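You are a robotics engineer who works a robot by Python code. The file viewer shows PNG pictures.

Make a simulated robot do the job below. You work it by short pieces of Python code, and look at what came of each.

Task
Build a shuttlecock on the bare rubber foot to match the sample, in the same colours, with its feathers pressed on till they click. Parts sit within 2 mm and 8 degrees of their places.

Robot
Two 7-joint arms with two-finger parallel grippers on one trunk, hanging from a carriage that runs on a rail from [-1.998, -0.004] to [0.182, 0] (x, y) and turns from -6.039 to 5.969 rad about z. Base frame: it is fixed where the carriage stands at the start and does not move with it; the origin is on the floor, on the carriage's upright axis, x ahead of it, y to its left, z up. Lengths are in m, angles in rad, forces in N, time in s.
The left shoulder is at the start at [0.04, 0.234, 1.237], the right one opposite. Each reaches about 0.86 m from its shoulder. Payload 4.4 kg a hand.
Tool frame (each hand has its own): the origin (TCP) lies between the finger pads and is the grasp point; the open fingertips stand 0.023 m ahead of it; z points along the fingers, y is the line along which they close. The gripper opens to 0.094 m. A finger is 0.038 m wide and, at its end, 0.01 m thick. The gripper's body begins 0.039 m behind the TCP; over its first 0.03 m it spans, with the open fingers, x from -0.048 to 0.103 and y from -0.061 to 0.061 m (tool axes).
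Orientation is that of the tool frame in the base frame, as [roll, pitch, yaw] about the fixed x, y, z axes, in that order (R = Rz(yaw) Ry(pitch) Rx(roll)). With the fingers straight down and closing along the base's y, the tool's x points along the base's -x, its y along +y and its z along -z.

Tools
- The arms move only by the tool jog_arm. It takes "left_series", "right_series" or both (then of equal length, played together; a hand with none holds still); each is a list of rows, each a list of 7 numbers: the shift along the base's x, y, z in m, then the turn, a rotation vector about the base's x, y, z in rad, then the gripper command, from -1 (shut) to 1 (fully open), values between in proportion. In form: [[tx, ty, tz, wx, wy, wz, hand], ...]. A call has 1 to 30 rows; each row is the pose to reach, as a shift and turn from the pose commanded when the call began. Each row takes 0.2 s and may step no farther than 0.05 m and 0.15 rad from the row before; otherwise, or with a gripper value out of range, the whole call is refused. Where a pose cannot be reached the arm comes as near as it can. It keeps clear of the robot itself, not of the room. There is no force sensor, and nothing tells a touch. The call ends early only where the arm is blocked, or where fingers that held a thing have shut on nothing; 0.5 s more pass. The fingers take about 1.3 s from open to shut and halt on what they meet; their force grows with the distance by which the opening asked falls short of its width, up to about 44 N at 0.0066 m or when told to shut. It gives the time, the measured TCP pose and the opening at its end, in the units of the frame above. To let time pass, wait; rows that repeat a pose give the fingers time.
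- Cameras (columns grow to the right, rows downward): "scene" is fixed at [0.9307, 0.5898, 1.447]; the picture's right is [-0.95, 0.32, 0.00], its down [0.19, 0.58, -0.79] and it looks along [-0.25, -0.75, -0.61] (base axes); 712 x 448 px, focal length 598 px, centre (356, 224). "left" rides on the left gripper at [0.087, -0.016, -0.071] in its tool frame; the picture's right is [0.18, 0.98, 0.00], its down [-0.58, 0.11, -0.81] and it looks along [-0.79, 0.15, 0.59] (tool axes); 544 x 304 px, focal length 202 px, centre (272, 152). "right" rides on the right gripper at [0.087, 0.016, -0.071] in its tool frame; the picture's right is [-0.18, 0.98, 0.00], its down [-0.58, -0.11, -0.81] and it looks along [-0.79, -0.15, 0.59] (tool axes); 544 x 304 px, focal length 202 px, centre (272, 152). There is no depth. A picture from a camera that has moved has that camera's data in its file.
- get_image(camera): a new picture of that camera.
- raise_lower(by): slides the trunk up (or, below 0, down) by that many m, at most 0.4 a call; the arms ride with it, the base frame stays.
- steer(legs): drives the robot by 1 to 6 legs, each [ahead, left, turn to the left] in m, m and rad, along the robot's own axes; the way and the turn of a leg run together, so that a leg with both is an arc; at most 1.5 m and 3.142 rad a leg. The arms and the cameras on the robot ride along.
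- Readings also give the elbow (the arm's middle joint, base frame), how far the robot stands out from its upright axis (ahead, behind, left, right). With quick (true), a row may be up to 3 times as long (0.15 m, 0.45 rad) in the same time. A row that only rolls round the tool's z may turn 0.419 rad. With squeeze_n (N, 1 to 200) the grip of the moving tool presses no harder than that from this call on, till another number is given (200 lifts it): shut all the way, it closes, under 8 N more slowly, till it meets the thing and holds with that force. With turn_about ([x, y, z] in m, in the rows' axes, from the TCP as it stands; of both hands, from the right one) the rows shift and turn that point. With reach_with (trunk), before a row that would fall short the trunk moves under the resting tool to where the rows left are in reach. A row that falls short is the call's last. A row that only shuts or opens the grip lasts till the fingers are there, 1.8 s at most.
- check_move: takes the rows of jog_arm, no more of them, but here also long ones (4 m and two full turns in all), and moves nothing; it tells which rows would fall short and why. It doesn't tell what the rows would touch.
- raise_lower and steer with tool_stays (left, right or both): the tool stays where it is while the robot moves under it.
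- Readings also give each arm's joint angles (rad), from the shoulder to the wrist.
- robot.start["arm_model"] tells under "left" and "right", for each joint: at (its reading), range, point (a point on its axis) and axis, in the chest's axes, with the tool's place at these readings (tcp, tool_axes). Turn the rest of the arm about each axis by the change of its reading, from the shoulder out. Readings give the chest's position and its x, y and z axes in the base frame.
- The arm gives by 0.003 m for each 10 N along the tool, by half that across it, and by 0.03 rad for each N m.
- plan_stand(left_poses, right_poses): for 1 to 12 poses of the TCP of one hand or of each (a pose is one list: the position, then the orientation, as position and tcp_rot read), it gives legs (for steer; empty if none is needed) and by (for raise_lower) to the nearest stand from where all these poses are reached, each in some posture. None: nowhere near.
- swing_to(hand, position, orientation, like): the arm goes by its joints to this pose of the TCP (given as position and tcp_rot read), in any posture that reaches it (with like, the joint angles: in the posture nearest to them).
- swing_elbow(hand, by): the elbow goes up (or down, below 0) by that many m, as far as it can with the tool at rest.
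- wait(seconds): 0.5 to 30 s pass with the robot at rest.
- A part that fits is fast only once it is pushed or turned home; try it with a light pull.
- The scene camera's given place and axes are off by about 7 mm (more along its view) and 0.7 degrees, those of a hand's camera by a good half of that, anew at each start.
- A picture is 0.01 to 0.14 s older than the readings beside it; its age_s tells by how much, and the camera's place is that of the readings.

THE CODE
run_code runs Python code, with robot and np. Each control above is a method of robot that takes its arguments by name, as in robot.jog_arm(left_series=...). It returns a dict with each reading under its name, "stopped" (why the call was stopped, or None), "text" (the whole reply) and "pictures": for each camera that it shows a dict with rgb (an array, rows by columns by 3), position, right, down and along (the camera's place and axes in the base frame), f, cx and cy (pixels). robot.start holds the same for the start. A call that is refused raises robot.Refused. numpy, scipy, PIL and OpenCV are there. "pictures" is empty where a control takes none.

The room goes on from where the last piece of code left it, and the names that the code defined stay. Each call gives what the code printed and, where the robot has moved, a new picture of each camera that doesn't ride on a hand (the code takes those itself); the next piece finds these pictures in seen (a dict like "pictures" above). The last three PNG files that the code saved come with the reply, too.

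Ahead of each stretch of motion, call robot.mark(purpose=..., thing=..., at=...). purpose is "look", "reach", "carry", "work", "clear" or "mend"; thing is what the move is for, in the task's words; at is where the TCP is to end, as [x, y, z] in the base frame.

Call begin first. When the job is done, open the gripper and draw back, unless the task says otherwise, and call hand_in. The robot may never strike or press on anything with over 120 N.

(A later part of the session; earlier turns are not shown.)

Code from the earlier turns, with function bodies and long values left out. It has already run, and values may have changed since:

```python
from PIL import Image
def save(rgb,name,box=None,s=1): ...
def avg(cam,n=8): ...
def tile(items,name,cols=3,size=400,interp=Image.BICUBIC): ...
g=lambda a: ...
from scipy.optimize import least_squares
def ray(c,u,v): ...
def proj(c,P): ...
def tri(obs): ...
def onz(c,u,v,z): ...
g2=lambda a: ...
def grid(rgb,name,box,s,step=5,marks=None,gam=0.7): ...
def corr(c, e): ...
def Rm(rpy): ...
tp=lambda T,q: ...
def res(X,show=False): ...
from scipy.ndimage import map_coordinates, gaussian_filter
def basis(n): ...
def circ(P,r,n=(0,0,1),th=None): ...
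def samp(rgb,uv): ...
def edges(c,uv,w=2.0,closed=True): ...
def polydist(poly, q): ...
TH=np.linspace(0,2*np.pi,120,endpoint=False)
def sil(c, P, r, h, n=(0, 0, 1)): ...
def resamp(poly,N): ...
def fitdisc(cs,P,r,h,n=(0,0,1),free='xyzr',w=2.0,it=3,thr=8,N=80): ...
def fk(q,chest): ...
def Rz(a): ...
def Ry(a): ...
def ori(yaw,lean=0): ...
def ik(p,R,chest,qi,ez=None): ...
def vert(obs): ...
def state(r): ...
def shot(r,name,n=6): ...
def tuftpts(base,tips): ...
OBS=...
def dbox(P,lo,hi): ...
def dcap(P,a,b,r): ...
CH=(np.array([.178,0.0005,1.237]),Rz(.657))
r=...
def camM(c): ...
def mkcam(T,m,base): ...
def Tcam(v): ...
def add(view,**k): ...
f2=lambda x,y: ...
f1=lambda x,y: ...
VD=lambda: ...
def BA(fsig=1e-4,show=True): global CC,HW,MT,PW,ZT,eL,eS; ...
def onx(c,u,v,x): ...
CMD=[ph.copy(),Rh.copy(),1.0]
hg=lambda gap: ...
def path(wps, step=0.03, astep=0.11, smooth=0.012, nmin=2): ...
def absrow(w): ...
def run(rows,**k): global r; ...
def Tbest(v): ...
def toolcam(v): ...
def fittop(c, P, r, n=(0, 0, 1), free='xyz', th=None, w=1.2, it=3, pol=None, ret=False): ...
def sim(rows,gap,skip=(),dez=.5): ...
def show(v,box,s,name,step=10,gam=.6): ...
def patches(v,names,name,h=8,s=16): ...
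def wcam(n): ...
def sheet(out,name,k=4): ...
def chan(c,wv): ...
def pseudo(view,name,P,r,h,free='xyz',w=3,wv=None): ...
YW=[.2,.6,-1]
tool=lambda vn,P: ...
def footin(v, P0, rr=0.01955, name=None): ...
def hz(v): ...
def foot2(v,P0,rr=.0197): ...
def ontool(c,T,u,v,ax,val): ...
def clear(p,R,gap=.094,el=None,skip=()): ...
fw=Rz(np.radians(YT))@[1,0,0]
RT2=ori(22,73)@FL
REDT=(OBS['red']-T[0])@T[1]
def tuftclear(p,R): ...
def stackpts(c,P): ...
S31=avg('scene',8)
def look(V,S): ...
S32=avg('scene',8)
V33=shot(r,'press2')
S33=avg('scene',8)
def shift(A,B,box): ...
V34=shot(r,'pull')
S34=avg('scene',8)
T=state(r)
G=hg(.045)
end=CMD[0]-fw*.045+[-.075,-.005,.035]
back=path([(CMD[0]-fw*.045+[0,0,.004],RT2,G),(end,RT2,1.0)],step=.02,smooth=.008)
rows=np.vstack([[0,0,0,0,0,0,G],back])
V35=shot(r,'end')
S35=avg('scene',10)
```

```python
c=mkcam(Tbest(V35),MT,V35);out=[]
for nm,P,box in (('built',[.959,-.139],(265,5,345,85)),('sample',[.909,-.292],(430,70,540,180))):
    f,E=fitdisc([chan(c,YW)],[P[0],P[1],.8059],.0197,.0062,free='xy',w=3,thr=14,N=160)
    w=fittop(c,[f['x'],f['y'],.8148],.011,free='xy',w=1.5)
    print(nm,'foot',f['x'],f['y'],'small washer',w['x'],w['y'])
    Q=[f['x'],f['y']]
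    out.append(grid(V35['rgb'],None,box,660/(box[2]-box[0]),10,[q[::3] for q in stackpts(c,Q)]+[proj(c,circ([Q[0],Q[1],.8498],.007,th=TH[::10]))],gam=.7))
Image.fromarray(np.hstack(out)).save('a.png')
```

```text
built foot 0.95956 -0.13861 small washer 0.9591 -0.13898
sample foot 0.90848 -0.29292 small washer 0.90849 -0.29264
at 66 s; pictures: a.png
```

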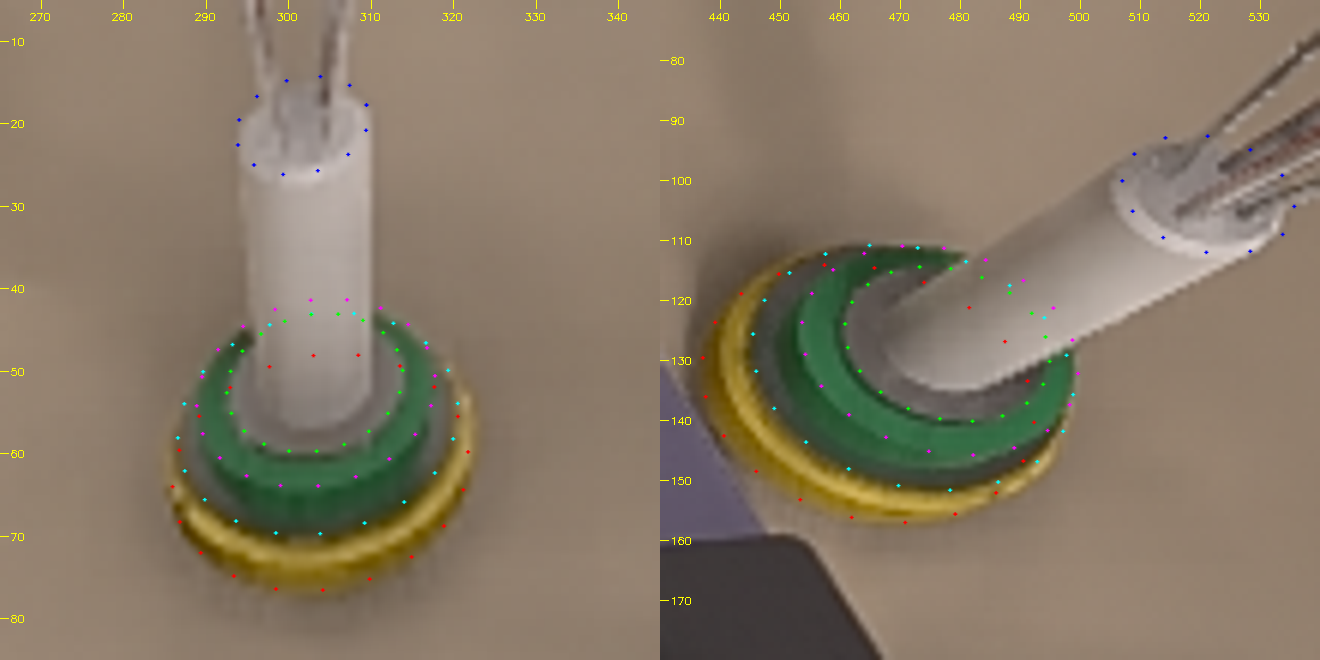

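Request:
hand_in()

```text
Handed in.
```

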